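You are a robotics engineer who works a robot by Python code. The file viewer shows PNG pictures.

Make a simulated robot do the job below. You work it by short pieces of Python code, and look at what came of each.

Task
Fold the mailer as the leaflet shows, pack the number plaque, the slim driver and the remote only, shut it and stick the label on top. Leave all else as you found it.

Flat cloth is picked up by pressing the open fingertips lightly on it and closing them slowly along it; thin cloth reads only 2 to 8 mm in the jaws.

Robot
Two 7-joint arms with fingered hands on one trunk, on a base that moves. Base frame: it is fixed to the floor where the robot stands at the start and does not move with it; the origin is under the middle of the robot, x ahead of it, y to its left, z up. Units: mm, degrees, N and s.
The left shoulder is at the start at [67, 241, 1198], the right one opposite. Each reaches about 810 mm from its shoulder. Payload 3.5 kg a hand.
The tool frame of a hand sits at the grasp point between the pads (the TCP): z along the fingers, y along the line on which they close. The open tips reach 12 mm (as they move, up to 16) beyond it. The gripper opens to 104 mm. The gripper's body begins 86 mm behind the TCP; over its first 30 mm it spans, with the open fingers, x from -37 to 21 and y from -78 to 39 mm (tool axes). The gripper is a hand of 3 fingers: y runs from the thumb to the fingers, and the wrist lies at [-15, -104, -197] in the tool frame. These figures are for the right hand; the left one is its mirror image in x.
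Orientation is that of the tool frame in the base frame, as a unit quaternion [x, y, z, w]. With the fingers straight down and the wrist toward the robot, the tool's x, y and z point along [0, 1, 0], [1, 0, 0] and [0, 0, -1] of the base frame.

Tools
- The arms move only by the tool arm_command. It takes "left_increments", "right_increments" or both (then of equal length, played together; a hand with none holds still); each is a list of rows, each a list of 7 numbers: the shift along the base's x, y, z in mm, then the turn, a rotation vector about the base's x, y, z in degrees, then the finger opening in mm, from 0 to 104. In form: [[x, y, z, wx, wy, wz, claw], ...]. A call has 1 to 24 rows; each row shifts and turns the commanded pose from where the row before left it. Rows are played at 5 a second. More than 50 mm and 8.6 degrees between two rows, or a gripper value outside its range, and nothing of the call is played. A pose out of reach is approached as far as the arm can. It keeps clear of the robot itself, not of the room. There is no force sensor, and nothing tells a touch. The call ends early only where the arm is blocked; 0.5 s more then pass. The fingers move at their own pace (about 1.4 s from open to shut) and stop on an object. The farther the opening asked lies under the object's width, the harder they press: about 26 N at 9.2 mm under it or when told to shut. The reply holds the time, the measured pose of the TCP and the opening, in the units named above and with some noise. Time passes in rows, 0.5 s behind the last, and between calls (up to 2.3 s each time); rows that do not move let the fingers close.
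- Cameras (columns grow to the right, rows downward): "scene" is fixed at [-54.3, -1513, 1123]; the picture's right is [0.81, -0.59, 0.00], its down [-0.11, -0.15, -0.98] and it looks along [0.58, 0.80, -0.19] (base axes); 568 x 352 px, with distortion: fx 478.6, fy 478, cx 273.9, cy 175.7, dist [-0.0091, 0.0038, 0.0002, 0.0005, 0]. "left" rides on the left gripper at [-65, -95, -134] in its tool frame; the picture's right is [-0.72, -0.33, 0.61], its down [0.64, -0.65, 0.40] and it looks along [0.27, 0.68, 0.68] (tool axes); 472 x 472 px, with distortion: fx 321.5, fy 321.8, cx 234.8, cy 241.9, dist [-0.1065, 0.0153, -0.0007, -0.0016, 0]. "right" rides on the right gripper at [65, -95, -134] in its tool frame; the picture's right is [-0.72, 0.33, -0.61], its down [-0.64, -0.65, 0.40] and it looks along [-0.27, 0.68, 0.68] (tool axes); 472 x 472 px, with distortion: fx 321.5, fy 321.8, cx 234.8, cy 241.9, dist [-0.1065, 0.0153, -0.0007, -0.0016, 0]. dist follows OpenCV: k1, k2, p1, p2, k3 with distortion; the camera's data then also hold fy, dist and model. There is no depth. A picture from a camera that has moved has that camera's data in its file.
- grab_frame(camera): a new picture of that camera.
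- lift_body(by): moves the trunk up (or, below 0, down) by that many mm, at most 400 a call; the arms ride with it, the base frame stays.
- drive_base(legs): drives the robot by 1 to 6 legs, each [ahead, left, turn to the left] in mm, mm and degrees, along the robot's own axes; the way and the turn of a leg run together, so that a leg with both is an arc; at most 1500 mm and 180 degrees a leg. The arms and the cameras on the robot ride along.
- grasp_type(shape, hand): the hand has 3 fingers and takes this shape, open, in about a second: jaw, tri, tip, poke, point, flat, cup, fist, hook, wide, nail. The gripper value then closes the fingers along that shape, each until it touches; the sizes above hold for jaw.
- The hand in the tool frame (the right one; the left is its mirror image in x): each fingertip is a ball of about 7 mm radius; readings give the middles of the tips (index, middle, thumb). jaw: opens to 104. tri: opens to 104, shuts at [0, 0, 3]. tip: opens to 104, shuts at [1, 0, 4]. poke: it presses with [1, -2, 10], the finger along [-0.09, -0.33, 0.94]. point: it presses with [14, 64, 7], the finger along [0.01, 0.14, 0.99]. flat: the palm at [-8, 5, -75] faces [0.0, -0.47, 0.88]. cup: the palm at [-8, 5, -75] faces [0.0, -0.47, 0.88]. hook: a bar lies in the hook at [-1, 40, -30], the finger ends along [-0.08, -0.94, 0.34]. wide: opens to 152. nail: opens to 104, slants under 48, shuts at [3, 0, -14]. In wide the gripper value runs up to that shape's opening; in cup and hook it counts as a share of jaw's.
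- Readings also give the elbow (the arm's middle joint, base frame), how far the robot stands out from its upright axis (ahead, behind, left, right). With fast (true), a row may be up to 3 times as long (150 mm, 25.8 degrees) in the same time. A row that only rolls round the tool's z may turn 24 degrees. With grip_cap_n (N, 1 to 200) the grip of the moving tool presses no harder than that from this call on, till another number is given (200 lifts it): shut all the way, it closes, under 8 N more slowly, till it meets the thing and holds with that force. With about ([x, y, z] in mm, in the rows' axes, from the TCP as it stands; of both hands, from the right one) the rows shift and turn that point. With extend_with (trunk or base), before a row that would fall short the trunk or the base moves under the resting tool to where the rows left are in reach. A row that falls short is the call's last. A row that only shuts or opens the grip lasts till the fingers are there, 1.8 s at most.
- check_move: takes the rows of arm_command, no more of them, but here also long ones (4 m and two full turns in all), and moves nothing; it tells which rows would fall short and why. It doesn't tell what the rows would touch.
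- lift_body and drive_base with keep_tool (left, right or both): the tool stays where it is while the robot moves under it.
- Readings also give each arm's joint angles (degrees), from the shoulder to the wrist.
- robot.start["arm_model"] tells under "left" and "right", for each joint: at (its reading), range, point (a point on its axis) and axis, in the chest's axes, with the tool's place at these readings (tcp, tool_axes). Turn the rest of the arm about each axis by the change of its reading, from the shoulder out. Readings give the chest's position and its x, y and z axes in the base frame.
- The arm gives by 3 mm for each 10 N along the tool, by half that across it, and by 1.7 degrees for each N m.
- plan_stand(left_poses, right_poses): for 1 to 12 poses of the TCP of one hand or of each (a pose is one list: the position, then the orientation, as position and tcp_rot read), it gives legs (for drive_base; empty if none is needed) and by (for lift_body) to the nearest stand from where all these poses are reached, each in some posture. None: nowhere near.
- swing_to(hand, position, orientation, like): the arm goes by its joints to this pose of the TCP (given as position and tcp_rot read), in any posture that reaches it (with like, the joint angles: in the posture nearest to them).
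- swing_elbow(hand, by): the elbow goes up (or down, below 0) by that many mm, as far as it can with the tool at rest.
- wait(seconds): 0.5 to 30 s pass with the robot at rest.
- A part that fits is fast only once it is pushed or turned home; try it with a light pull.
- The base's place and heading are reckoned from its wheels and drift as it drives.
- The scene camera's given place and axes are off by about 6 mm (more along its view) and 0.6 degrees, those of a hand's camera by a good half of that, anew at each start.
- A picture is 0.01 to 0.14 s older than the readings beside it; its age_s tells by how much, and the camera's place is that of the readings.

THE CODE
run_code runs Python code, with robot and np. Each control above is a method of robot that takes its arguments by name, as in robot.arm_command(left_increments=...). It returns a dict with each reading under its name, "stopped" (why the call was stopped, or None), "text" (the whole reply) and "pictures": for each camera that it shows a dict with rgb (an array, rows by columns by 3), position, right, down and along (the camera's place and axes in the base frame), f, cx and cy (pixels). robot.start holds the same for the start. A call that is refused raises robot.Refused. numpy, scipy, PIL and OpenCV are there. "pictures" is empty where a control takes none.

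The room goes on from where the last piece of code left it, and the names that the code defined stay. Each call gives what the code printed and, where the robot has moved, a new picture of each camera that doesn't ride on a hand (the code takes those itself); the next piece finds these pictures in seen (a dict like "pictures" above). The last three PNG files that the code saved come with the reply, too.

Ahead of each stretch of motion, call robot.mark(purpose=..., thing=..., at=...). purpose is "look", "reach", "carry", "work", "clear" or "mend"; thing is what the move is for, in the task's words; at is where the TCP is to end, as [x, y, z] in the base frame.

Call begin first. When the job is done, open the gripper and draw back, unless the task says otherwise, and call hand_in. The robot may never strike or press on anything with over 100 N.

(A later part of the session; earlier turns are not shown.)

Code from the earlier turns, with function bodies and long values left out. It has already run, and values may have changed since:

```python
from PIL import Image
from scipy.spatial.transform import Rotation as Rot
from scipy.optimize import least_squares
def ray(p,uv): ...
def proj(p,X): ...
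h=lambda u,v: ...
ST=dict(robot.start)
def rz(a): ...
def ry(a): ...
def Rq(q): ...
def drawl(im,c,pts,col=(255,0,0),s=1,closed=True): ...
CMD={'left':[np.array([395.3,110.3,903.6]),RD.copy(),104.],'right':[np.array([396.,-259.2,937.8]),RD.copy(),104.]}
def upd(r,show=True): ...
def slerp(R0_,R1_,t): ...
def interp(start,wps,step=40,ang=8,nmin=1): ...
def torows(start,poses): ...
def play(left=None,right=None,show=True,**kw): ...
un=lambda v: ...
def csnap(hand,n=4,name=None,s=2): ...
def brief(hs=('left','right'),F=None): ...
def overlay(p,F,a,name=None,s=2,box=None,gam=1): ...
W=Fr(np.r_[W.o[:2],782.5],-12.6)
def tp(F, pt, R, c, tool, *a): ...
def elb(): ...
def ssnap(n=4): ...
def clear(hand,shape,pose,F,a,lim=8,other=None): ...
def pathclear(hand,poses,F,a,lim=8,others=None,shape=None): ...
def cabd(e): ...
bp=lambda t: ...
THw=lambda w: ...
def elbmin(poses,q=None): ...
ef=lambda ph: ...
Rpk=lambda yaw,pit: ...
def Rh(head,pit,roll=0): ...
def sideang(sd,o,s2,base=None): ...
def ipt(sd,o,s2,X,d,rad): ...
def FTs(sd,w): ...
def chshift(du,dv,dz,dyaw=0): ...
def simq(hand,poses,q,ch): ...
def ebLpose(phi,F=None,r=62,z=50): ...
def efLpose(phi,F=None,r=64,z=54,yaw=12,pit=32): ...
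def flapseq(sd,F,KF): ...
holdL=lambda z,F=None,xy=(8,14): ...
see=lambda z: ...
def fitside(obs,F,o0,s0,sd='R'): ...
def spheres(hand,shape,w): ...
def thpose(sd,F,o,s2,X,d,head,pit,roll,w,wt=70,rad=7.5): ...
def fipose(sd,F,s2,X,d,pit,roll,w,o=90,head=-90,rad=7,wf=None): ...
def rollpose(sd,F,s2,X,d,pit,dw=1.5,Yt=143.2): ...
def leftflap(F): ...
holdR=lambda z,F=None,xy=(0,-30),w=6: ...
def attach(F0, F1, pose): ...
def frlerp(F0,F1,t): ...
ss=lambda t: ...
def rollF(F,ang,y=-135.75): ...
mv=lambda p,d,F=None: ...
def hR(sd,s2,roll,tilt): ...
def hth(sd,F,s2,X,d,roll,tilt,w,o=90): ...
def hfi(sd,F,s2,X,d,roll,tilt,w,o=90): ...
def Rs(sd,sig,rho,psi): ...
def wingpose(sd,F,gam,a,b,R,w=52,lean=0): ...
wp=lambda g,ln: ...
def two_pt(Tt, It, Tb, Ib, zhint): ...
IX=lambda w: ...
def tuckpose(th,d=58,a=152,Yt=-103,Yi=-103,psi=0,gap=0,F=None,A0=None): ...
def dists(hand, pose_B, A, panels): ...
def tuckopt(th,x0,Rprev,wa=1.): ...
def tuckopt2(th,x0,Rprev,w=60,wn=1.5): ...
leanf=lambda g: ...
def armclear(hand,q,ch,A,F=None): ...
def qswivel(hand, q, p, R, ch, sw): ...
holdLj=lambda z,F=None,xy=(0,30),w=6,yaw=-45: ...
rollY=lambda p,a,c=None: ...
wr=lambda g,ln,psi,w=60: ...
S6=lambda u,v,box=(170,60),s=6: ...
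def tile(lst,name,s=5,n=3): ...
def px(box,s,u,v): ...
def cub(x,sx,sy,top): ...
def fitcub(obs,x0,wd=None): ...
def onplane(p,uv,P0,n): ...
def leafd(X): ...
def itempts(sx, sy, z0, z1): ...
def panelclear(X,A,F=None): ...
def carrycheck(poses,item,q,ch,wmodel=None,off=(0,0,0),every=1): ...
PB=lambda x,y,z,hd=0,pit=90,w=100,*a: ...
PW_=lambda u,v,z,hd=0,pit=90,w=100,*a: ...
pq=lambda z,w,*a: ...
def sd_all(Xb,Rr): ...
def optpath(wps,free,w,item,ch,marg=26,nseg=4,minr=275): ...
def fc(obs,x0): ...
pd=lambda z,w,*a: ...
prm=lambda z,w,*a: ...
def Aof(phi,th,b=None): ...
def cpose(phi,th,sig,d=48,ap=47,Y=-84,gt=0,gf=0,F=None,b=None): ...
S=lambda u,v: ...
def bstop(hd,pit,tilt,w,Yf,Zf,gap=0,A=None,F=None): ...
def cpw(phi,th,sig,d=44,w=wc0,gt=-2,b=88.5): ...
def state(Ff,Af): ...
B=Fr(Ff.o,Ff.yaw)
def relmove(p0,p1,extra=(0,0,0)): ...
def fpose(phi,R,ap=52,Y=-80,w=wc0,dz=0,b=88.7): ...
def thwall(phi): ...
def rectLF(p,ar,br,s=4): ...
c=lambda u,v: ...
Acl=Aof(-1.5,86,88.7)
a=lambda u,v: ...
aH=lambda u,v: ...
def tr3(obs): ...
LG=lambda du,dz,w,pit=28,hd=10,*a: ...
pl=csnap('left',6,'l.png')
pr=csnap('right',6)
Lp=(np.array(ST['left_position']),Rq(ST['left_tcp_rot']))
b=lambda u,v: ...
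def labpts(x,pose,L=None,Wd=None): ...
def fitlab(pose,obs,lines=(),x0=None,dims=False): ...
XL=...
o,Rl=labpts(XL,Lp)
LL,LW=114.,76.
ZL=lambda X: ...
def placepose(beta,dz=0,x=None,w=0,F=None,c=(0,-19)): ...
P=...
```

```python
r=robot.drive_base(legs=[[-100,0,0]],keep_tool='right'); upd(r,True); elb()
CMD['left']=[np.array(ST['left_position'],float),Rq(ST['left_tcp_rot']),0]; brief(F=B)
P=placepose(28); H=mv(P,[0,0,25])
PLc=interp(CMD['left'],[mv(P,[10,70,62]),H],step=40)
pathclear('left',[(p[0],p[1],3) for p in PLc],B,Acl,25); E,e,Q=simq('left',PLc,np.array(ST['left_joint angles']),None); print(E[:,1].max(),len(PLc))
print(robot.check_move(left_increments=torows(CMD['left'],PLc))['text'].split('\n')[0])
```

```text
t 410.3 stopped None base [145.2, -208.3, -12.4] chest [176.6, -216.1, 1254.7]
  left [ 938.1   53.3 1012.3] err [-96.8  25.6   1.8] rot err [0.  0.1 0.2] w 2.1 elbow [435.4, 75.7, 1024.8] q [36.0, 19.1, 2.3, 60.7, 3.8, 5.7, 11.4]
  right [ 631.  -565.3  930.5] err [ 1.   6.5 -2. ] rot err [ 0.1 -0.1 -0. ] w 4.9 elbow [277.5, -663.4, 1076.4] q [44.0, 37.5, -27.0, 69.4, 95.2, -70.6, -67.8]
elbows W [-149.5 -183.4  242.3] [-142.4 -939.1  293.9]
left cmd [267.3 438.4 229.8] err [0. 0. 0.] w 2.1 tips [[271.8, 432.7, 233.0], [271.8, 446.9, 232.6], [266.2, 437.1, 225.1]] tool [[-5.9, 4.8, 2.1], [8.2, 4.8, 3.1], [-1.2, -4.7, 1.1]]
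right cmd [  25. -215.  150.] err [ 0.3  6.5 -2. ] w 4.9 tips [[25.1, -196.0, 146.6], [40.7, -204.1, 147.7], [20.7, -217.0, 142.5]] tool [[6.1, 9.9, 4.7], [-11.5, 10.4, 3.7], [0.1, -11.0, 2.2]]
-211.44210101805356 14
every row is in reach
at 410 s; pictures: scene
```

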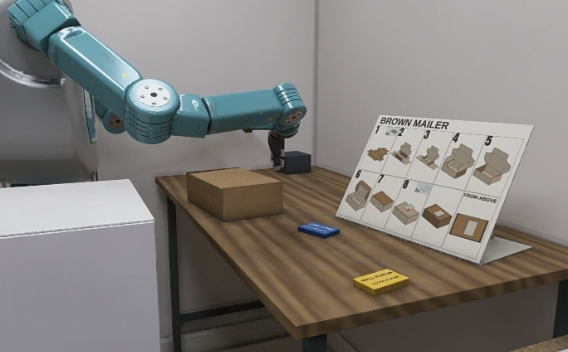

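```python
CMD['right']=[np.array(ST['right_position'],float),Rq(ST['right_tcp_rot']),6]
robot.mark(purpose='carry',thing='label',at=list(P[0]))
r=play(left=PLc); elb(); brief(F=B)
pl=csnap('left',6); pr=csnap('right',6); ps=ssnap(6); Lp=(np.array(ST['left_position']),Rq(ST['left_tcp_rot']))
def showlab(p,name,s=2,box=None,x=None,F=None):
    im=overlay(p,F or B,Acl,None,s); o,Rl=labpts(XL if x is None else x,Lp); F=F or B
    drawl(im,p,np.array([o+Rl@[a*LL/2,b*LW/2,0] for a,b in((1,1),(1,-1),(-1,-1),(-1,1))]),(0,0,255),s)
    drawl(im,p,F.p(np.array([[a*LL/2,-19+b*LW/2,ZL(a*57)] for a,b in((1,1),(1,-1),(-1,-1),(-1,1))])),(255,255,0),s)
    if box: im=im[int(box[1]*s):int(box[3]*s),int(box[0]*s):int(box[2]*s)]
    Image.fromarray(im).save(name)
showlab(pl,'l.png'); showlab(pr,'r.png'); showlab(ps,'s.png',6,(160,110,310,230))
```

```text
t 416.0 stopped None base [145.0, -208.2, -12.4] chest [175.6, -215.7, 1253.9]
  left [ 596.8 -368.5  940.5] err [-3.1 -0.   0.5] rot err [ 0.  -0.2 -0.1] w 0.9 elbow [362.8, -84.9, 990.1] q [31.3, -8.4, -82.9, 66.0, 98.5, 91.5, -85.1]
  right [ 630.5 -565.   931. ] err [-0.5  0.3  0.5] rot err [0. 0. 0.] w 4.9 elbow [277.2, -662.6, 1076.6] q [44.0, 37.6, -27.0, 69.5, 95.2, -70.6, -67.7]
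elbows W [-185.3 -356.   207.6] [-142.9 -938.4  294.1]
left cmd [-25.8 -15.9 157.5] err [-3.1 -0.3  0.5] w 0.9 tips [[-24.7, -20.5, 161.6], [-25.5, -4.3, 161.7], [-29.4, -15.4, 154.0]] tool [[-4.3, 5.1, 2.0], [11.8, 4.0, 3.5], [0.4, -4.0, 1.0]]
right cmd [  25.3 -208.5  148. ] err [-0.5  0.2  0.5] w 4.9 tips [[24.5, -195.8, 147.1], [40.2, -203.9, 148.2], [20.1, -216.8, 143.0]] tool [[6.1, 9.9, 4.7], [-11.5, 10.4, 3.7], [0.1, -11.0, 2.2]]
at 416 s; pictures: scene, l.png, r.png, s.png
```

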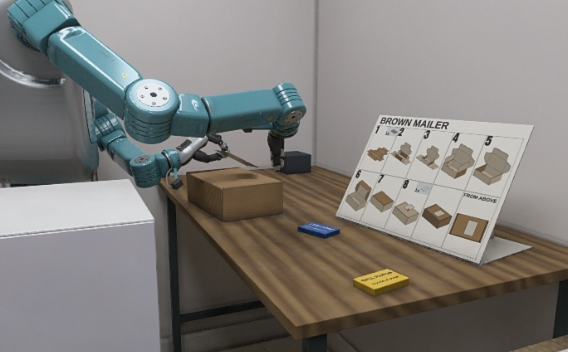

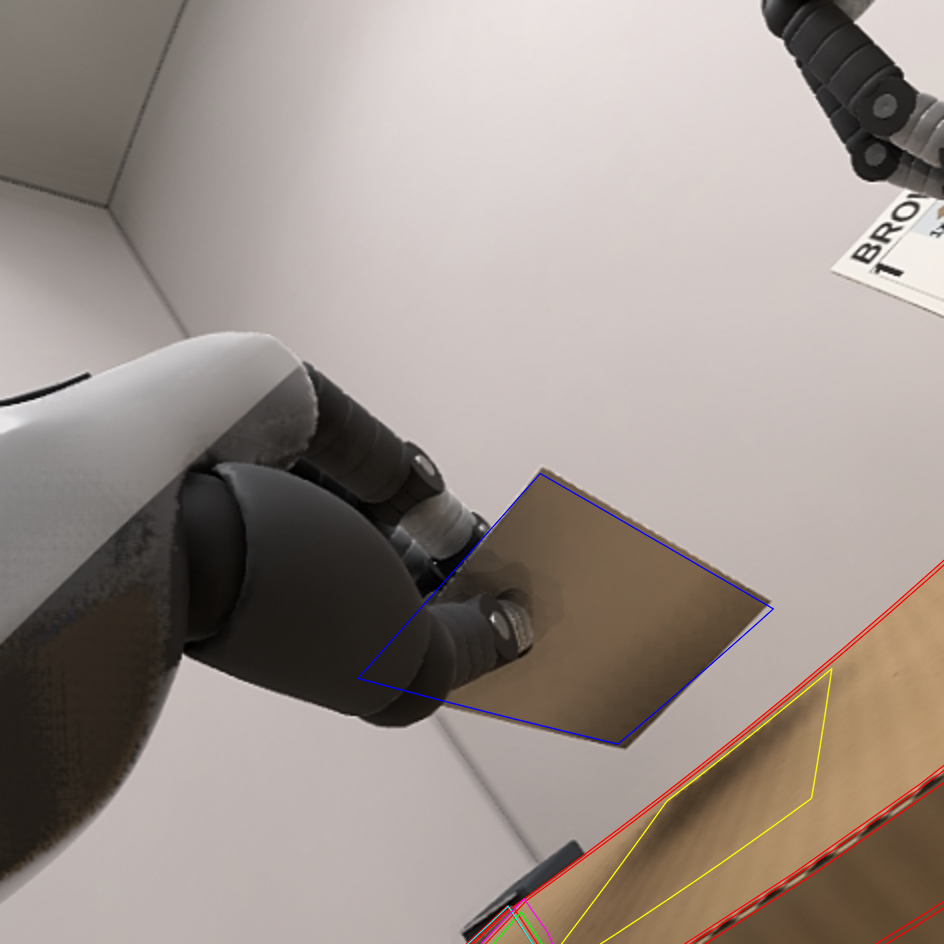

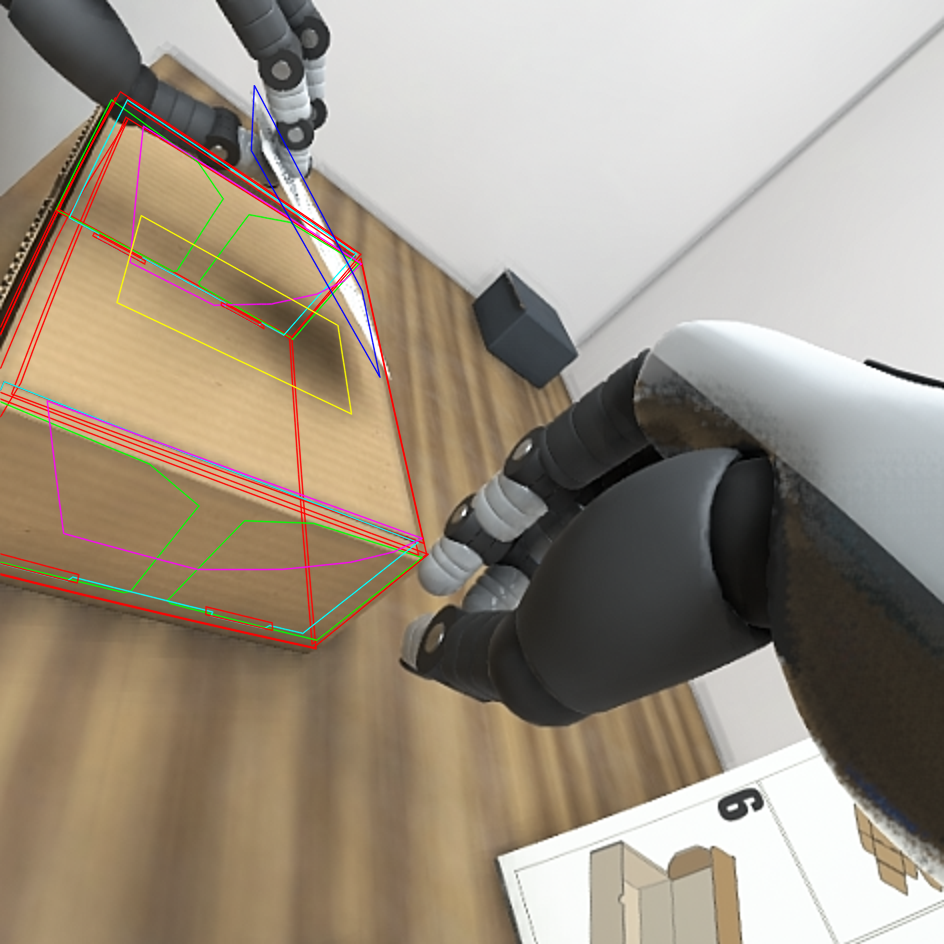

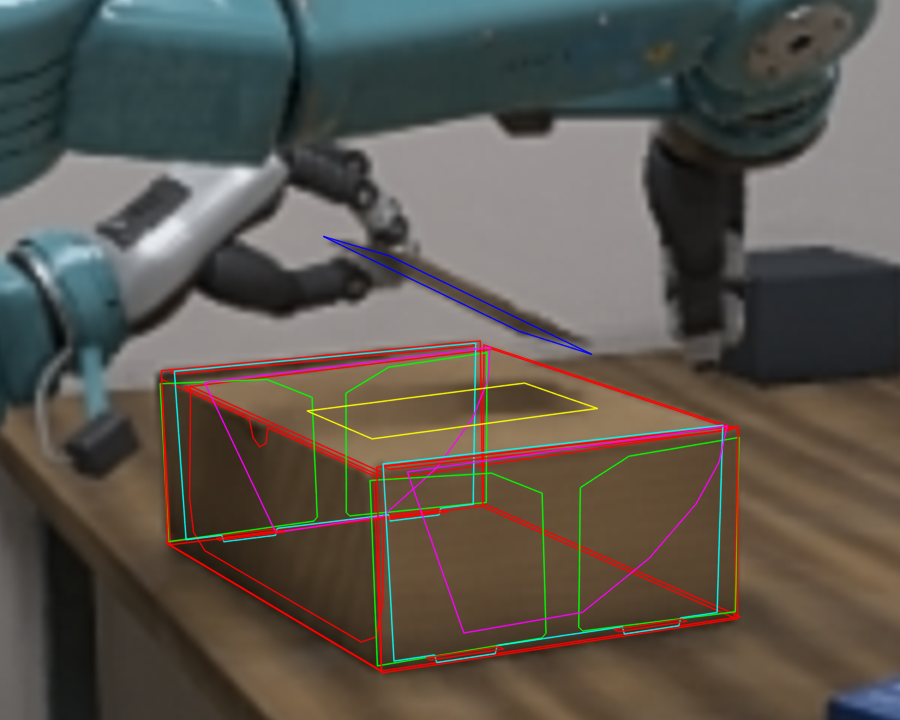

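```python
P=mv(placepose(28),[1.5,0,-1])
Rpr=Rh(75,86); IXs=[6,10,4.3]
prs=lambda X,Z,*a,Y=-8:tp(B,[X,Y,Z],Rpr,6,IXs,*a)
PRa=interp(CMD['right'],[prs(52,135,Y=-40),prs(50,112),prs(49.5,99,7)],step=36)
PLa=interp(CMD['left'],[mv(P,[0,0,8]),P+(4,)],step=9)
pathclear('right',PRa,B,Acl,8,[(p[0],p[1],3) for p in PLa]); E,e,Q=simq('right',PRa,np.array(ST['right_joint angles']),None); print(len(PRa),len(PLa),min(cabd(x) for x in E),e.max(),Q[-1].round(0))
print(robot.check_move(left_increments=torows(CMD['left'],PLa+[PLa[-1]]*(len(PRa)-len(PLa))),right_increments=torows(CMD['right'],PRa))['text'].split('\n')[0])
```

```text
right 8 {'th2-lid': 5, 'mid2-lid': 7, 'ix2-lid': 7}
9 5 141.9535105021401 0.018746932689168716 [ 58.  13. -47.  57.  76. -69. -59.]
every row is in reach
at 416 s; pictures: scene
```

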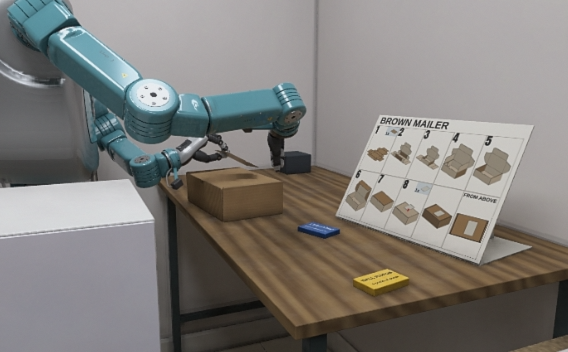

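```python
robot.mark(purpose='carry',thing='label',at=list(P[0]))
r=play(left=PLa,right=PRa[:-1]); elb(); brief(F=B)
pl=csnap('left',6); pr=csnap('right',6); ps=ssnap(6); Lp=(np.array(ST['left_position']),Rq(ST['left_tcp_rot']))
showlab(pl,'l.png'); showlab(pr,'r.png'); showlab(ps,'s.png',6,(160,110,310,230))
```

```text
t 418.0 stopped None base [145.1, -208.2, -12.4] chest [176.1, -217.1, 1255.2]
  left [ 598.7 -371.2  914.8] err [-2.7 -2.6  0.8] rot err [ 0.  -0.1 -0.3] w 1.0 elbow [365.0, -93.3, 995.5] q [33.5, -10.5, -88.2, 57.7, 103.4, 94.1, -78.3]
  right [ 677.5 -380.   890.8] err [-0.3  0.1 -0.8] rot err [ 0.3 -0.   0.1] w 4.8 elbow [374.0, -554.0, 1086.2] q [57.1, 12.7, -45.6, 57.4, 75.7, -69.6, -58.9]
elbows W [-181.4 -363.7  213. ] [ -72.1 -811.3  303.7]
left cmd [-24.3 -15.9 131.5] err [-2.4 -2.8  0.8] w 1.0 tips [[-22.5, -24.1, 135.3], [-23.4, -7.0, 136.4], [-27.2, -17.9, 128.3]] tool [[-5.5, 4.6, 2.1], [11.6, 4.3, 3.3], [0.4, -4.0, 1.0]]
right cmd [ 52.9 -19.5 109.1] err [-0.3  0.1 -0.8] w 4.8 tips [[49.3, -7.9, 104.4], [66.4, -12.0, 105.4], [49.7, -29.8, 105.3]] tool [[6.1, 9.9, 4.7], [-11.5, 10.4, 3.7], [0.1, -11.0, 2.2]]
at 418 s; pictures: scene, l.png, r.png, s.png
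```

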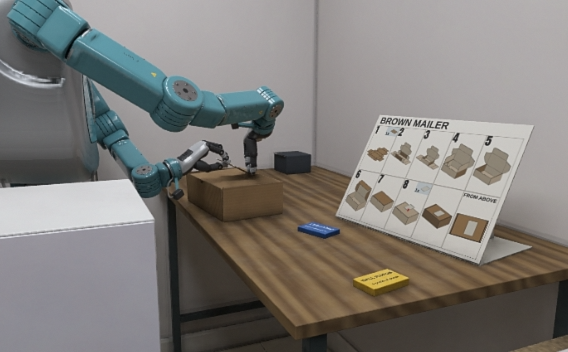

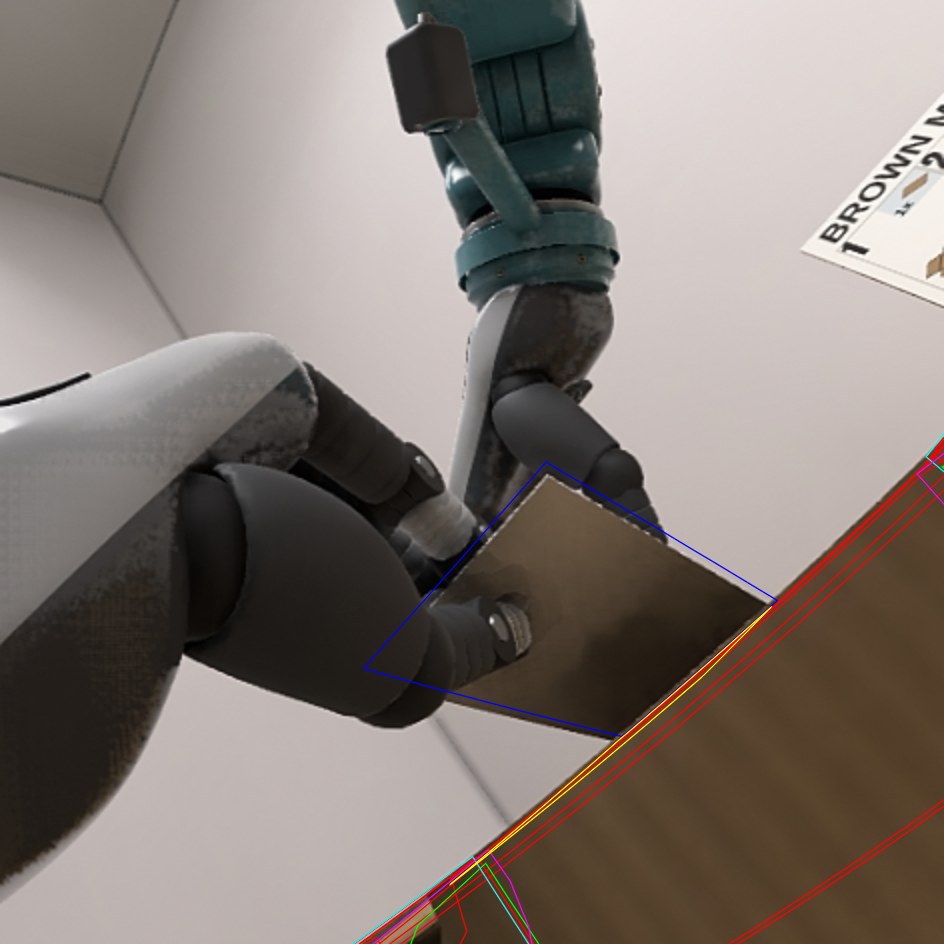

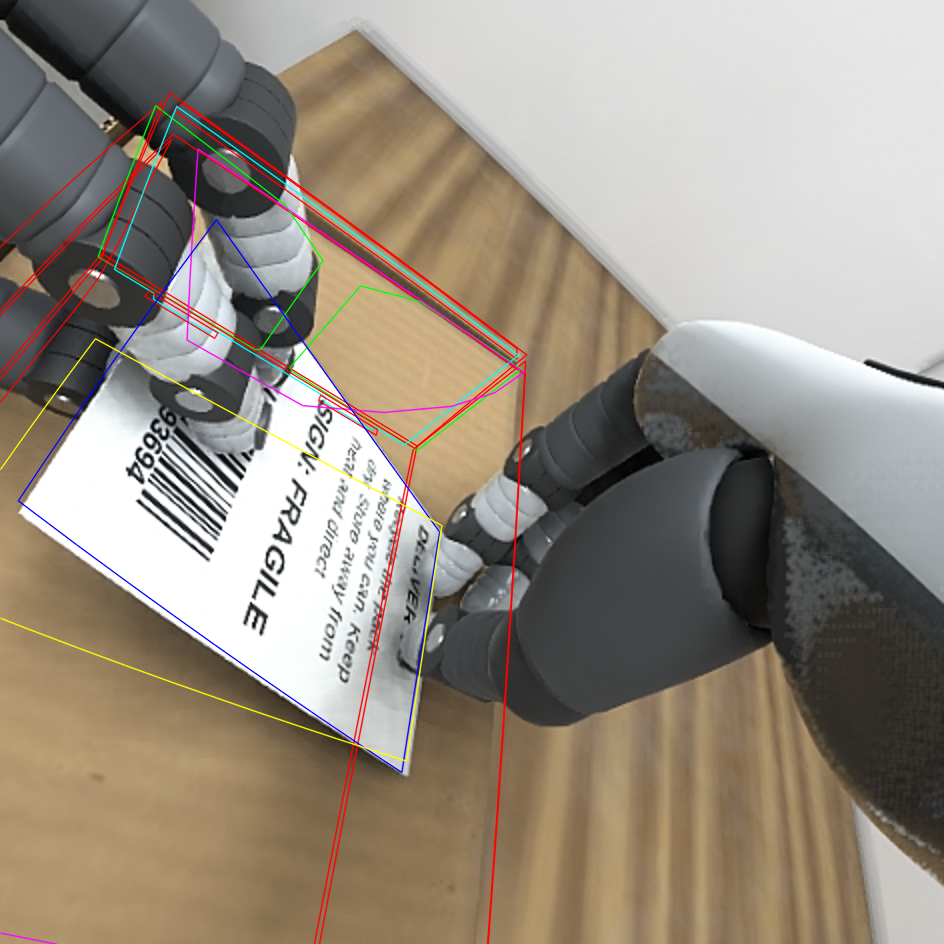

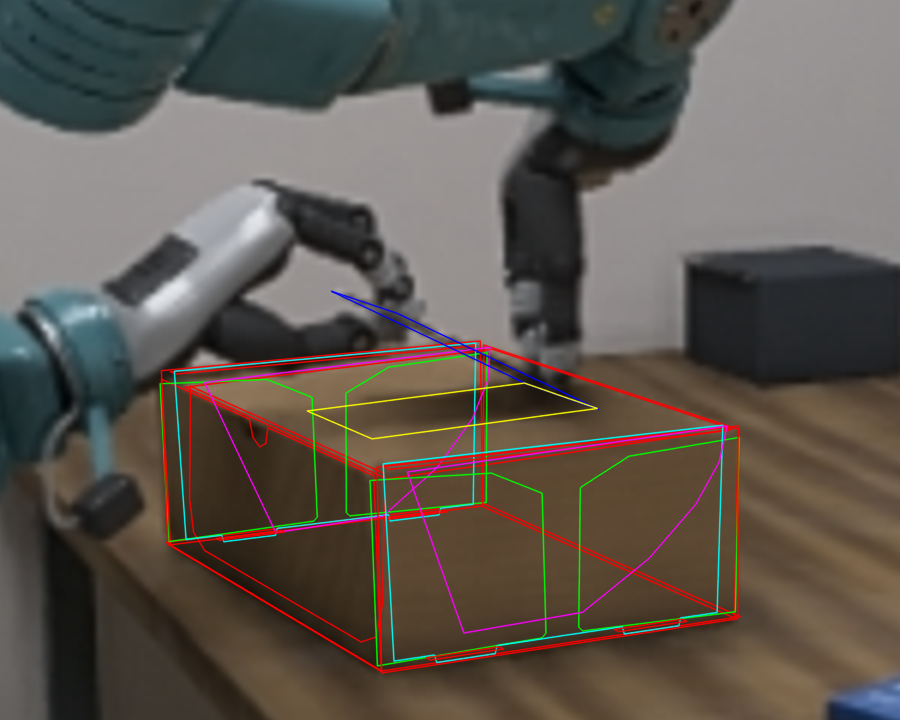

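```python
Lo=(CMD['left'][0],CMD['left'][1],18)
PLw=[mv(Lo,[-8,0,0]),mv(Lo,[-20,0,1]),mv(Lo,[-34,0,3]),mv(Lo,[-50,0,8])]
print([clear('left','jaw',p,B,Acl,14) for p in [Lo]+PLw])
robot.mark(purpose='work',thing='label',at=list(prs(47,91)[0]))
r=play(right=[prs(47.5,101),prs(47,97.5)],show=False); brief(('right',),F=B)
r=play(left=[Lo,Lo]+PLw,right=[prs(47,97),prs(47,96),prs(47,95.5),prs(47,95),prs(47,94),prs(47,91)]); brief(F=B); elb()
pl=csnap('left',6); pr=csnap('right',6); ps=ssnap(6)
def showt(p,name,s=2,box=None,F=None):
    F=F or B; im=np.array(Image.fromarray(p['rgb']).resize((p['rgb'].shape[1]*s,p['rgb'].shape[0]*s),Image.BICUBIC))
    drawl(im,p,F.p(np.array([[a*LL/2,-19+b*LW/2,ZL(a*57)] for a,b in((1,1),(1,-1),(-1,-1),(-1,1))])),(255,0,0),s)
    if box: im=im[int(box[1]*s):int(box[3]*s),int(box[0]*s):int(box[2]*s)]
    Image.fromarray(im).save(name)
showt(pr,'r.png'); showt(ps,'s.png',6,(160,110,310,230))
```

```text
[{}, {}, {}, {}, {}]
right cmd [ 50.1 -19.5 101.1] err [ 1.5 -1.3  3.9] w 5.2 tips [[48.4, -9.3, 101.0], [65.5, -13.5, 102.1], [50.4, -30.1, 103.0]] tool [[6.1, 9.9, 4.7], [-11.5, 10.4, 3.7], [-1.2, -9.4, 1.4]]
t 422.3 stopped None base [145.0, -208.2, -12.4] chest [173.9, -216.1, 1255.2]
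  left [ 551.5 -365.4  924. ] err [-0.1 -1.9  2. ] rot err [ 0.  -0.1 -0.3] w 18.4 elbow [350.4, -85.1, 987.1] q [30.1, -8.7, -91.3, 66.9, 100.9, 99.4, -84.7]
  right [ 674.3 -380.5  883. ] err [-0.8 -0.6  5.9] rot err [-0.3  0.1 -0.1] w 7.5 elbow [373.1, -555.8, 1083.5] q [56.5, 12.8, -45.9, 57.4, 75.1, -69.3, -59.0]
left cmd [-74.3 -15.9 139.5] err [ 0.1 -1.9  2. ] w 18.4 tips [[-65.0, -24.2, 152.9], [-67.0, -7.7, 156.6], [-77.6, -16.2, 124.7]] tool [[-6.2, 14.3, 3.8], [10.8, 16.0, 2.9], [0.2, -17.0, 2.9]]
right cmd [ 50.1 -19.5  94.6] err [-0.7 -0.7  5.9] w 7.5 tips [[46.3, -8.2, 98.2], [63.3, -12.9, 97.5], [45.4, -31.5, 96.4]] tool [[6.2, 10.6, 3.0], [-11.5, 10.4, 3.7], [1.0, -12.2, 3.3]]
elbows W [-197.4 -358.9  204.6] [ -72.6 -813.3  301. ]
at 422 s; pictures: scene, r.png, s.png
```

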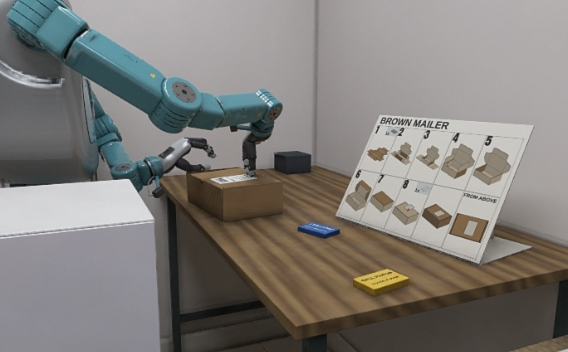

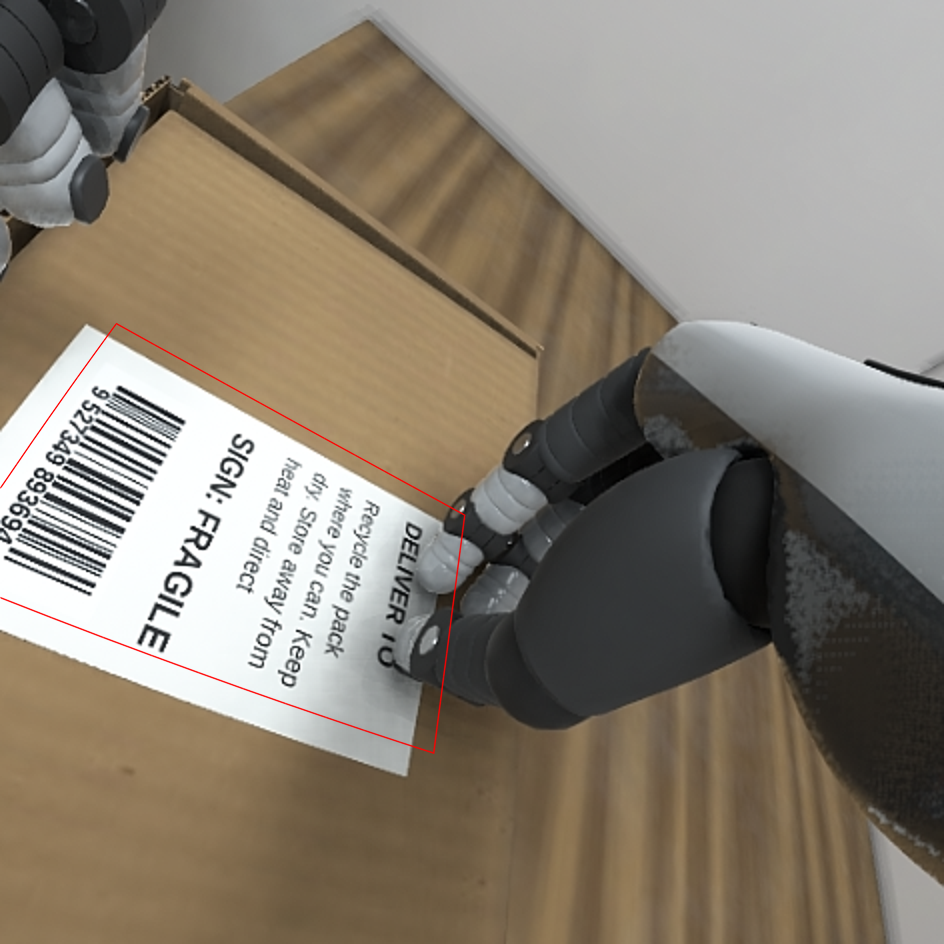

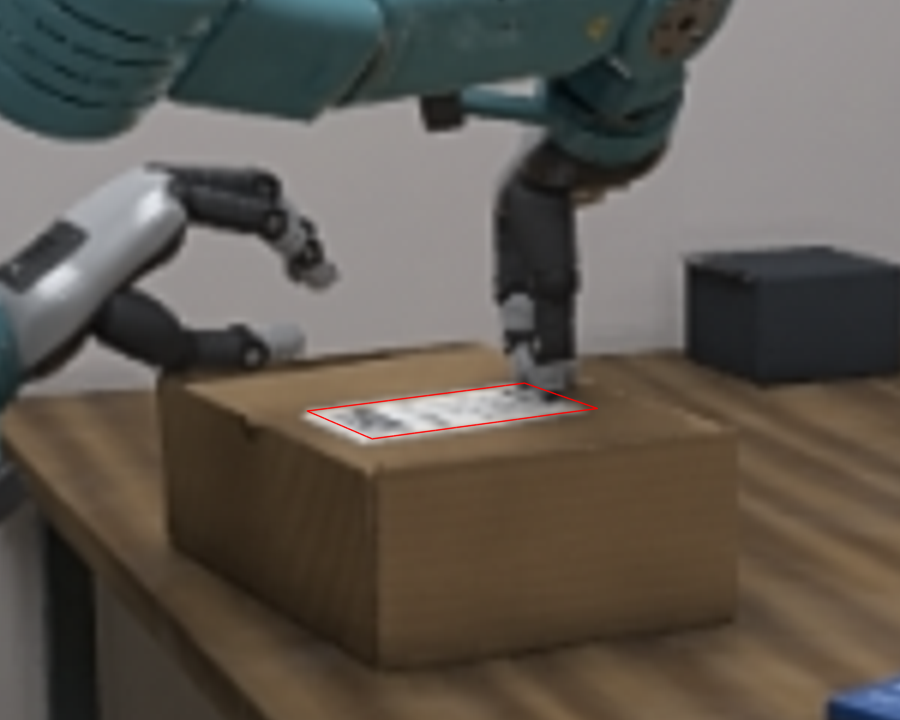

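```python
qL=np.array(ST['left_joint angles'])
for tgt in (PB(-30,200,180,-25,50,70),PB(20,215,175,-30,58,70)):
    PLo=interp(CMD['left'],[(B.p([-72,40,165]),slerp(CMD['left'][1],tgt[1],.2),35),tgt])
    E,e,Q=simq('left',PLo,qL,None); print(len(PLo),E[:,1].max().round(0),E[-1].round(0),Q[-1].round(0)); pathclear('left',PLo,B,Acl,18)
    print(robot.check_move(left_increments=torows(CMD['left'],PLo))['text'].split('\n')[0])
PRp=[prs(46,100,Y=-9),prs(35,108,Y=-10),prs(8,108,Y=-11),prs(-6,102,Y=-12),prs(-6,95,Y=-12),prs(-6,90.5,Y=-12),prs(-6,90.5,Y=-12),prs(-6,90.5,Y=-12),prs(-6,90.5,Y=-12)]
pathclear('right',PRp,B,Acl,-20,PLo)
```

```text
7 -36.0 [-209.  -36.  339.] [ 45.  60. -84. 131. 144.  54. -85.]
every row is in reach
8 -31.0 [-183.  -31.  381.] [ 63.  62. -91. 122. 163.  39. -89.]
every row is in reach
at 422 s; pictures: scene
```

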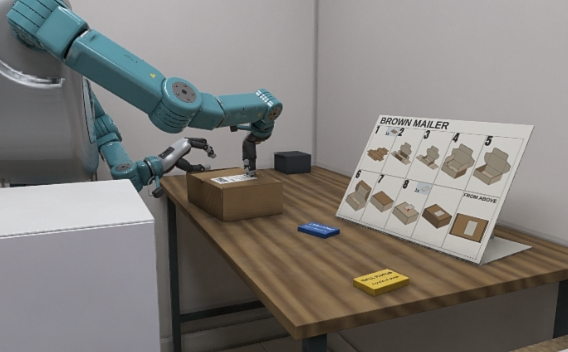

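```python
tgt=(B.p([-105,70,185]),B.R@rz(-14)@ry(8)@B.R.T@CMD['left'][1],70)
PLo=interp(CMD['left'],[tgt],step=30)
E,e,Q=simq('left',PLo,qL,None); print(len(PLo),E.round(0).tolist(),Q[-1].round(0)); pathclear('left',PLo,B,Acl,18)
print(robot.check_move(left_increments=torows(CMD['left'],PLo))['text'].split('\n')[0])
for X in (-6,-47):
    p=prs(X,90,Y=-12); N1,P1,R1=spheres('right','jaw',6); N2,P2,R2=spheres('left','jaw',70)
    D=np.linalg.norm((p[0]+P1@p[1].T)[:,None]-(tgt[0]+P2@tgt[1].T),axis=-1)-R1[:,None]-R2; print(X,D.min().round(0),simq('right',[p],np.array(ST['right_joint angles']),None)[0].round(0))
```

```text
4 [[-194.0, -315.0, 198.0], [-192.0, -276.0, 198.0], [-191.0, -240.0, 202.0], [-191.0, -205.0, 210.0]] [ 32.  21. -95. 114. 107.  92. -98.]
every row is in reach
-6 91.0 [[-109. -852.  272.]]
-47 65.0 [[-134. -878.  260.]]
at 422 s; pictures: scene
```

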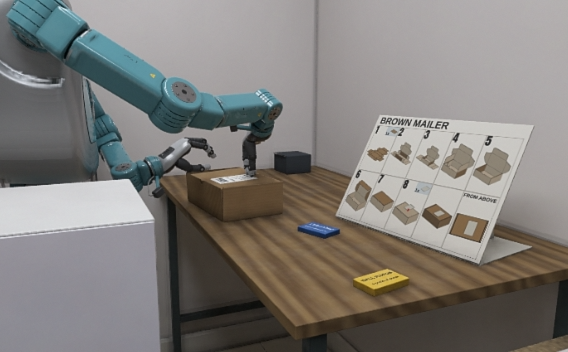

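```python
robot.mark(purpose='work',thing='label',at=list(prs(-6,90.5,Y=-12)[0]))
r=play(left=PLo,right=PRp); brief(('right',),F=B); elb()
PRq=[prs(-7,99,Y=-12),prs(-18,107,Y=-12),prs(-38,106,Y=-12),prs(-48,99,Y=-12),prs(-48,93,Y=-12),prs(-48,88,Y=-12),prs(-48,88,Y=-12),prs(-48,88,Y=-12),prs(-48,88,Y=-12)]
robot.mark(purpose='work',thing='label',at=list(PRq[-1][0]))
r=play(right=PRq); brief(('right',),F=B); elb()
pr=csnap('right',6); ps=ssnap(6); pl=csnap('left',6); showt(pr,'r.png'); showt(ps,'s.png',6,(160,110,310,230)); showt(pl,'l.png')
```

```text
t 424.3 stopped None base [145.1, -208.2, -12.4] chest [174.4, -216.0, 1255.5]
  left [ 527.3 -277.3  967.9] err [-2.6 -2.4  0.4] rot err [ 0.2 -0.1  0.3] w 70.0 elbow [375.6, 64.1, 982.9] q [28.4, 20.0, -91.3, 113.6, 104.2, 89.4, -99.8]
  right [ 619.7 -379.6  879. ] err [-2.2 -1.2  2.4] rot err [-0.3 -0.  -0.1] w 6.6 elbow [328.7, -590.6, 1055.7] q [48.5, 21.8, -47.3, 78.0, 73.6, -68.4, -49.1]
right cmd [ -2.9 -23.5  94.1] err [-2.1 -1.4  2.4] w 6.6 tips [[-8.1, -12.9, 94.2], [8.9, -17.6, 93.5], [-7.8, -34.5, 92.6]] tool [[6.2, 10.6, 3.0], [-11.5, 10.4, 3.7], [0.3, -10.2, 3.2]]
elbows W [-205.4 -207.8  200.4] [-108.3 -856.9  273.2]
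t 426.2 stopped None base [145.1, -208.3, -12.4] chest [174.2, -216.1, 1255.6]
  left [ 527.2 -277.4  967.8] err [-2.7 -2.5  0.3] rot err [ 0.2 -0.1  0.3] w 70.0 elbow [375.6, 64.1, 982.9] q [28.4, 19.9, -91.3, 113.5, 104.2, 89.4, -99.8]
  right [ 579.5 -375.1  878.3] err [-0.6 -1.   4.2] rot err [-0.3 -0.  -0.1] w 7.8 elbow [299.0, -609.9, 1044.0] q [43.0, 26.8, -47.4, 90.3, 71.2, -67.7, -42.9]
right cmd [-44.9 -23.5  91.6] err [-0.5 -1.1  4.2] w 7.8 tips [[-48.6, -12.5, 93.5], [-31.5, -17.3, 92.8], [-48.0, -34.8, 92.5]] tool [[6.2, 10.6, 3.0], [-11.5, 10.4, 3.7], [-0.2, -10.8, 2.6]]
elbows W [-205.4 -207.8  200.4] [-133.1 -882.2  261.5]
at 426 s; pictures: scene, r.png, s.png, l.png
```

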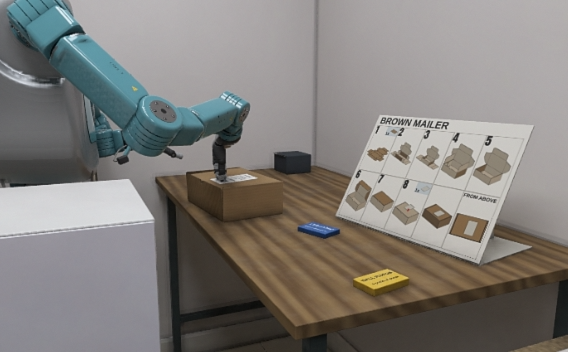

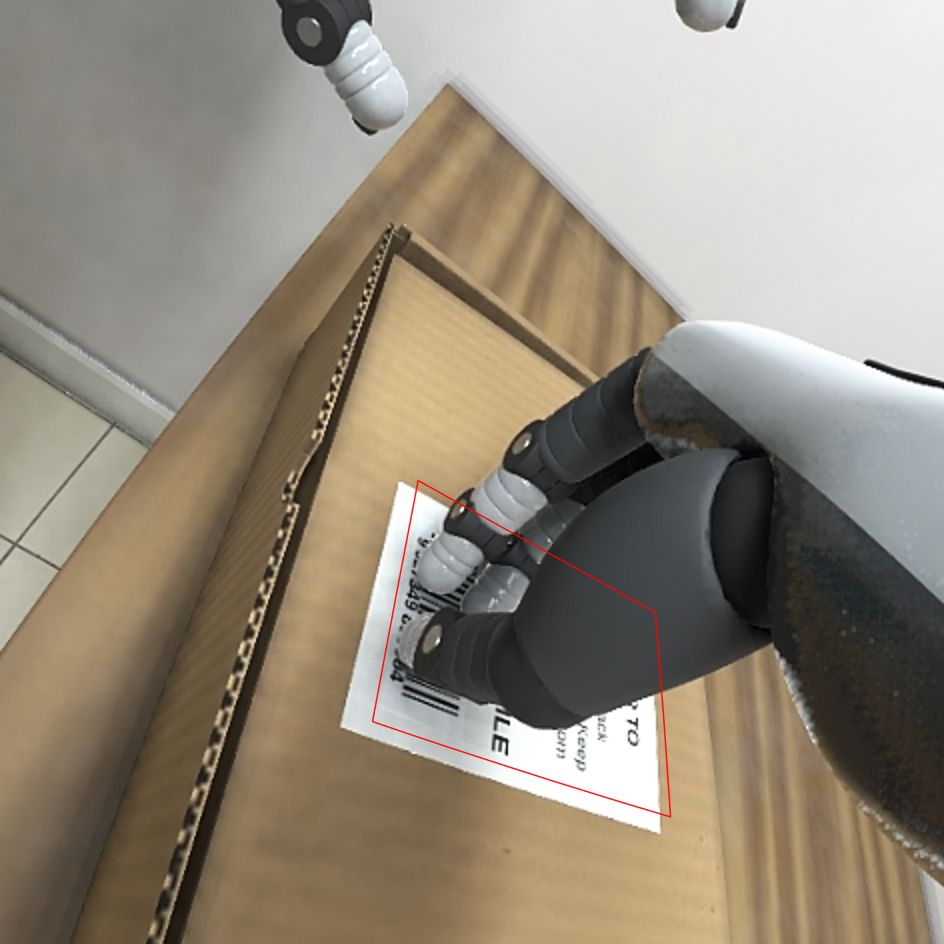

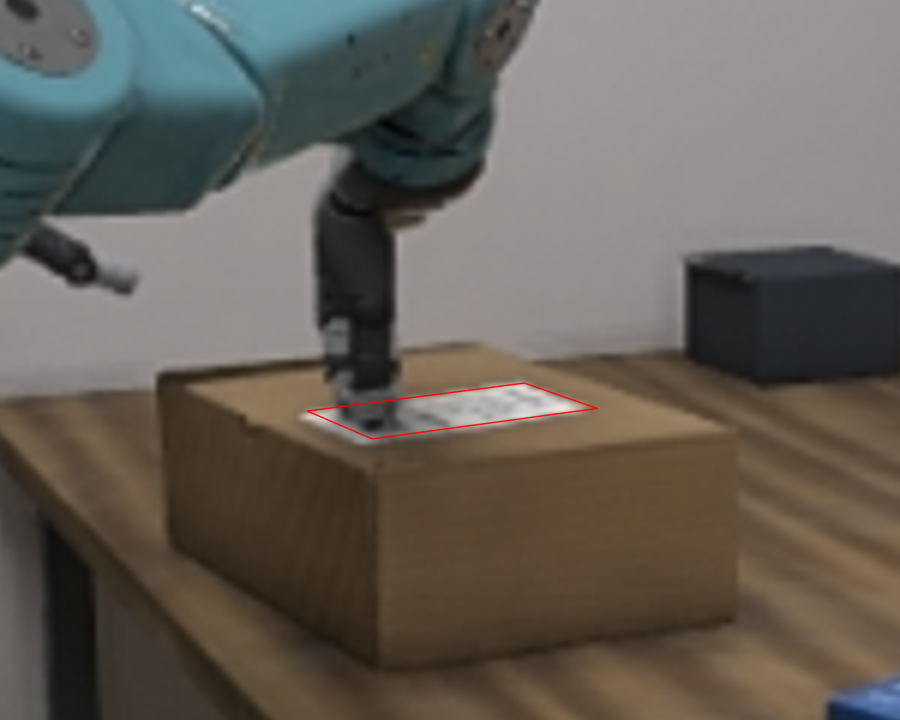

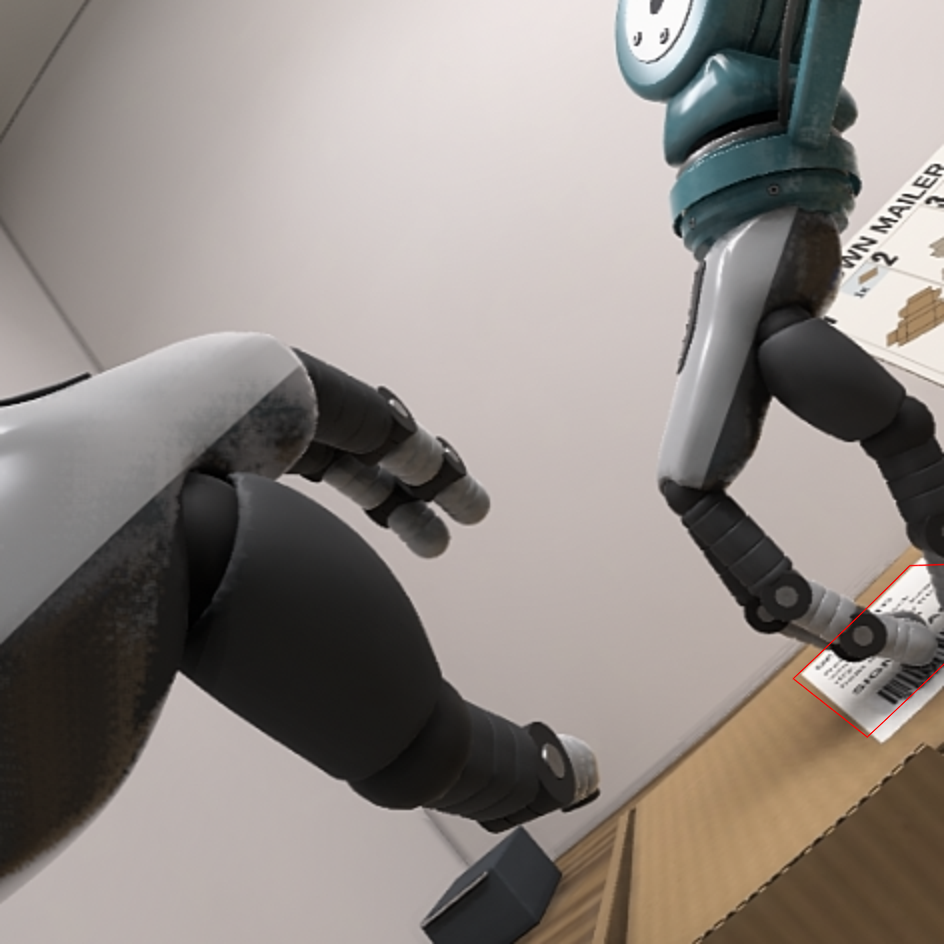

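```python
end=PB(-5,-200,215,66,80,70)
PRe=interp(CMD['right'],[prs(-48,104,Y=-12),mv(prs(-46,140,Y=-30),[0,0,0])[:2]+(25,),end],step=42)
E,e,Q=simq('right',PRe,np.array(ST['right_joint angles']),None); print(min(cabd(x) for x in E),e.max())
robot.mark(purpose='clear',thing='mailer',at=list(end[0]))
r=play(right=PRe); brief(F=B); elb()
pr=csnap('right',8,'r.png'); ps=ssnap(10); pl=csnap('left',6,'l.png'); Image.fromarray(ps['rgb']).resize((1704,1056),Image.BICUBIC).save('s.png')
```

```text
117.93428259326217 0.007757687020443882
t 428.1 stopped None base [145.1, -208.2, -12.4] chest [175.8, -214.7, 1256.1]
  left [ 526.8 -277.1  967.5] err [-3.1 -2.2  0. ] rot err [0.3 0.1 0.3] w 70.0 elbow [375.6, 64.1, 982.9] q [28.4, 20.0, -91.3, 113.6, 104.2, 89.4, -99.8]
  right [ 601.7 -554.6  998.7] err [ 0.  -0.8  1.2] rot err [0.  0.3 0.4] w 66.8 elbow [276.9, -683.7, 1105.9] q [49.7, 43.1, -30.2, 83.9, 91.9, -78.9, -52.5]
left cmd [-105.   70.  185.] err [-2.9 -2.5  0. ] w 70.0 tips [[-85.9, 54.1, 219.3], [-83.9, 70.1, 219.8], [-125.3, 75.1, 146.5]] tool [[-5.9, 42.3, 4.0], [10.1, 40.9, 4.4], [0.3, -42.9, 2.4]]
right cmd [  -5. -200.  215.] err [ 0.1 -0.8  1.2] w 66.8 tips [[6.4, -160.5, 219.3], [21.5, -166.4, 219.2], [-19.7, -239.3, 206.6]] tool [[5.8, 41.4, 4.1], [-10.4, 42.0, 4.2], [-1.9, -42.2, 2.4]]
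elbows W [-205.4 -207.8  200.4] [-138.6 -959.1  323.4]
at 428 s; pictures: scene, r.png, l.png, s.png
```

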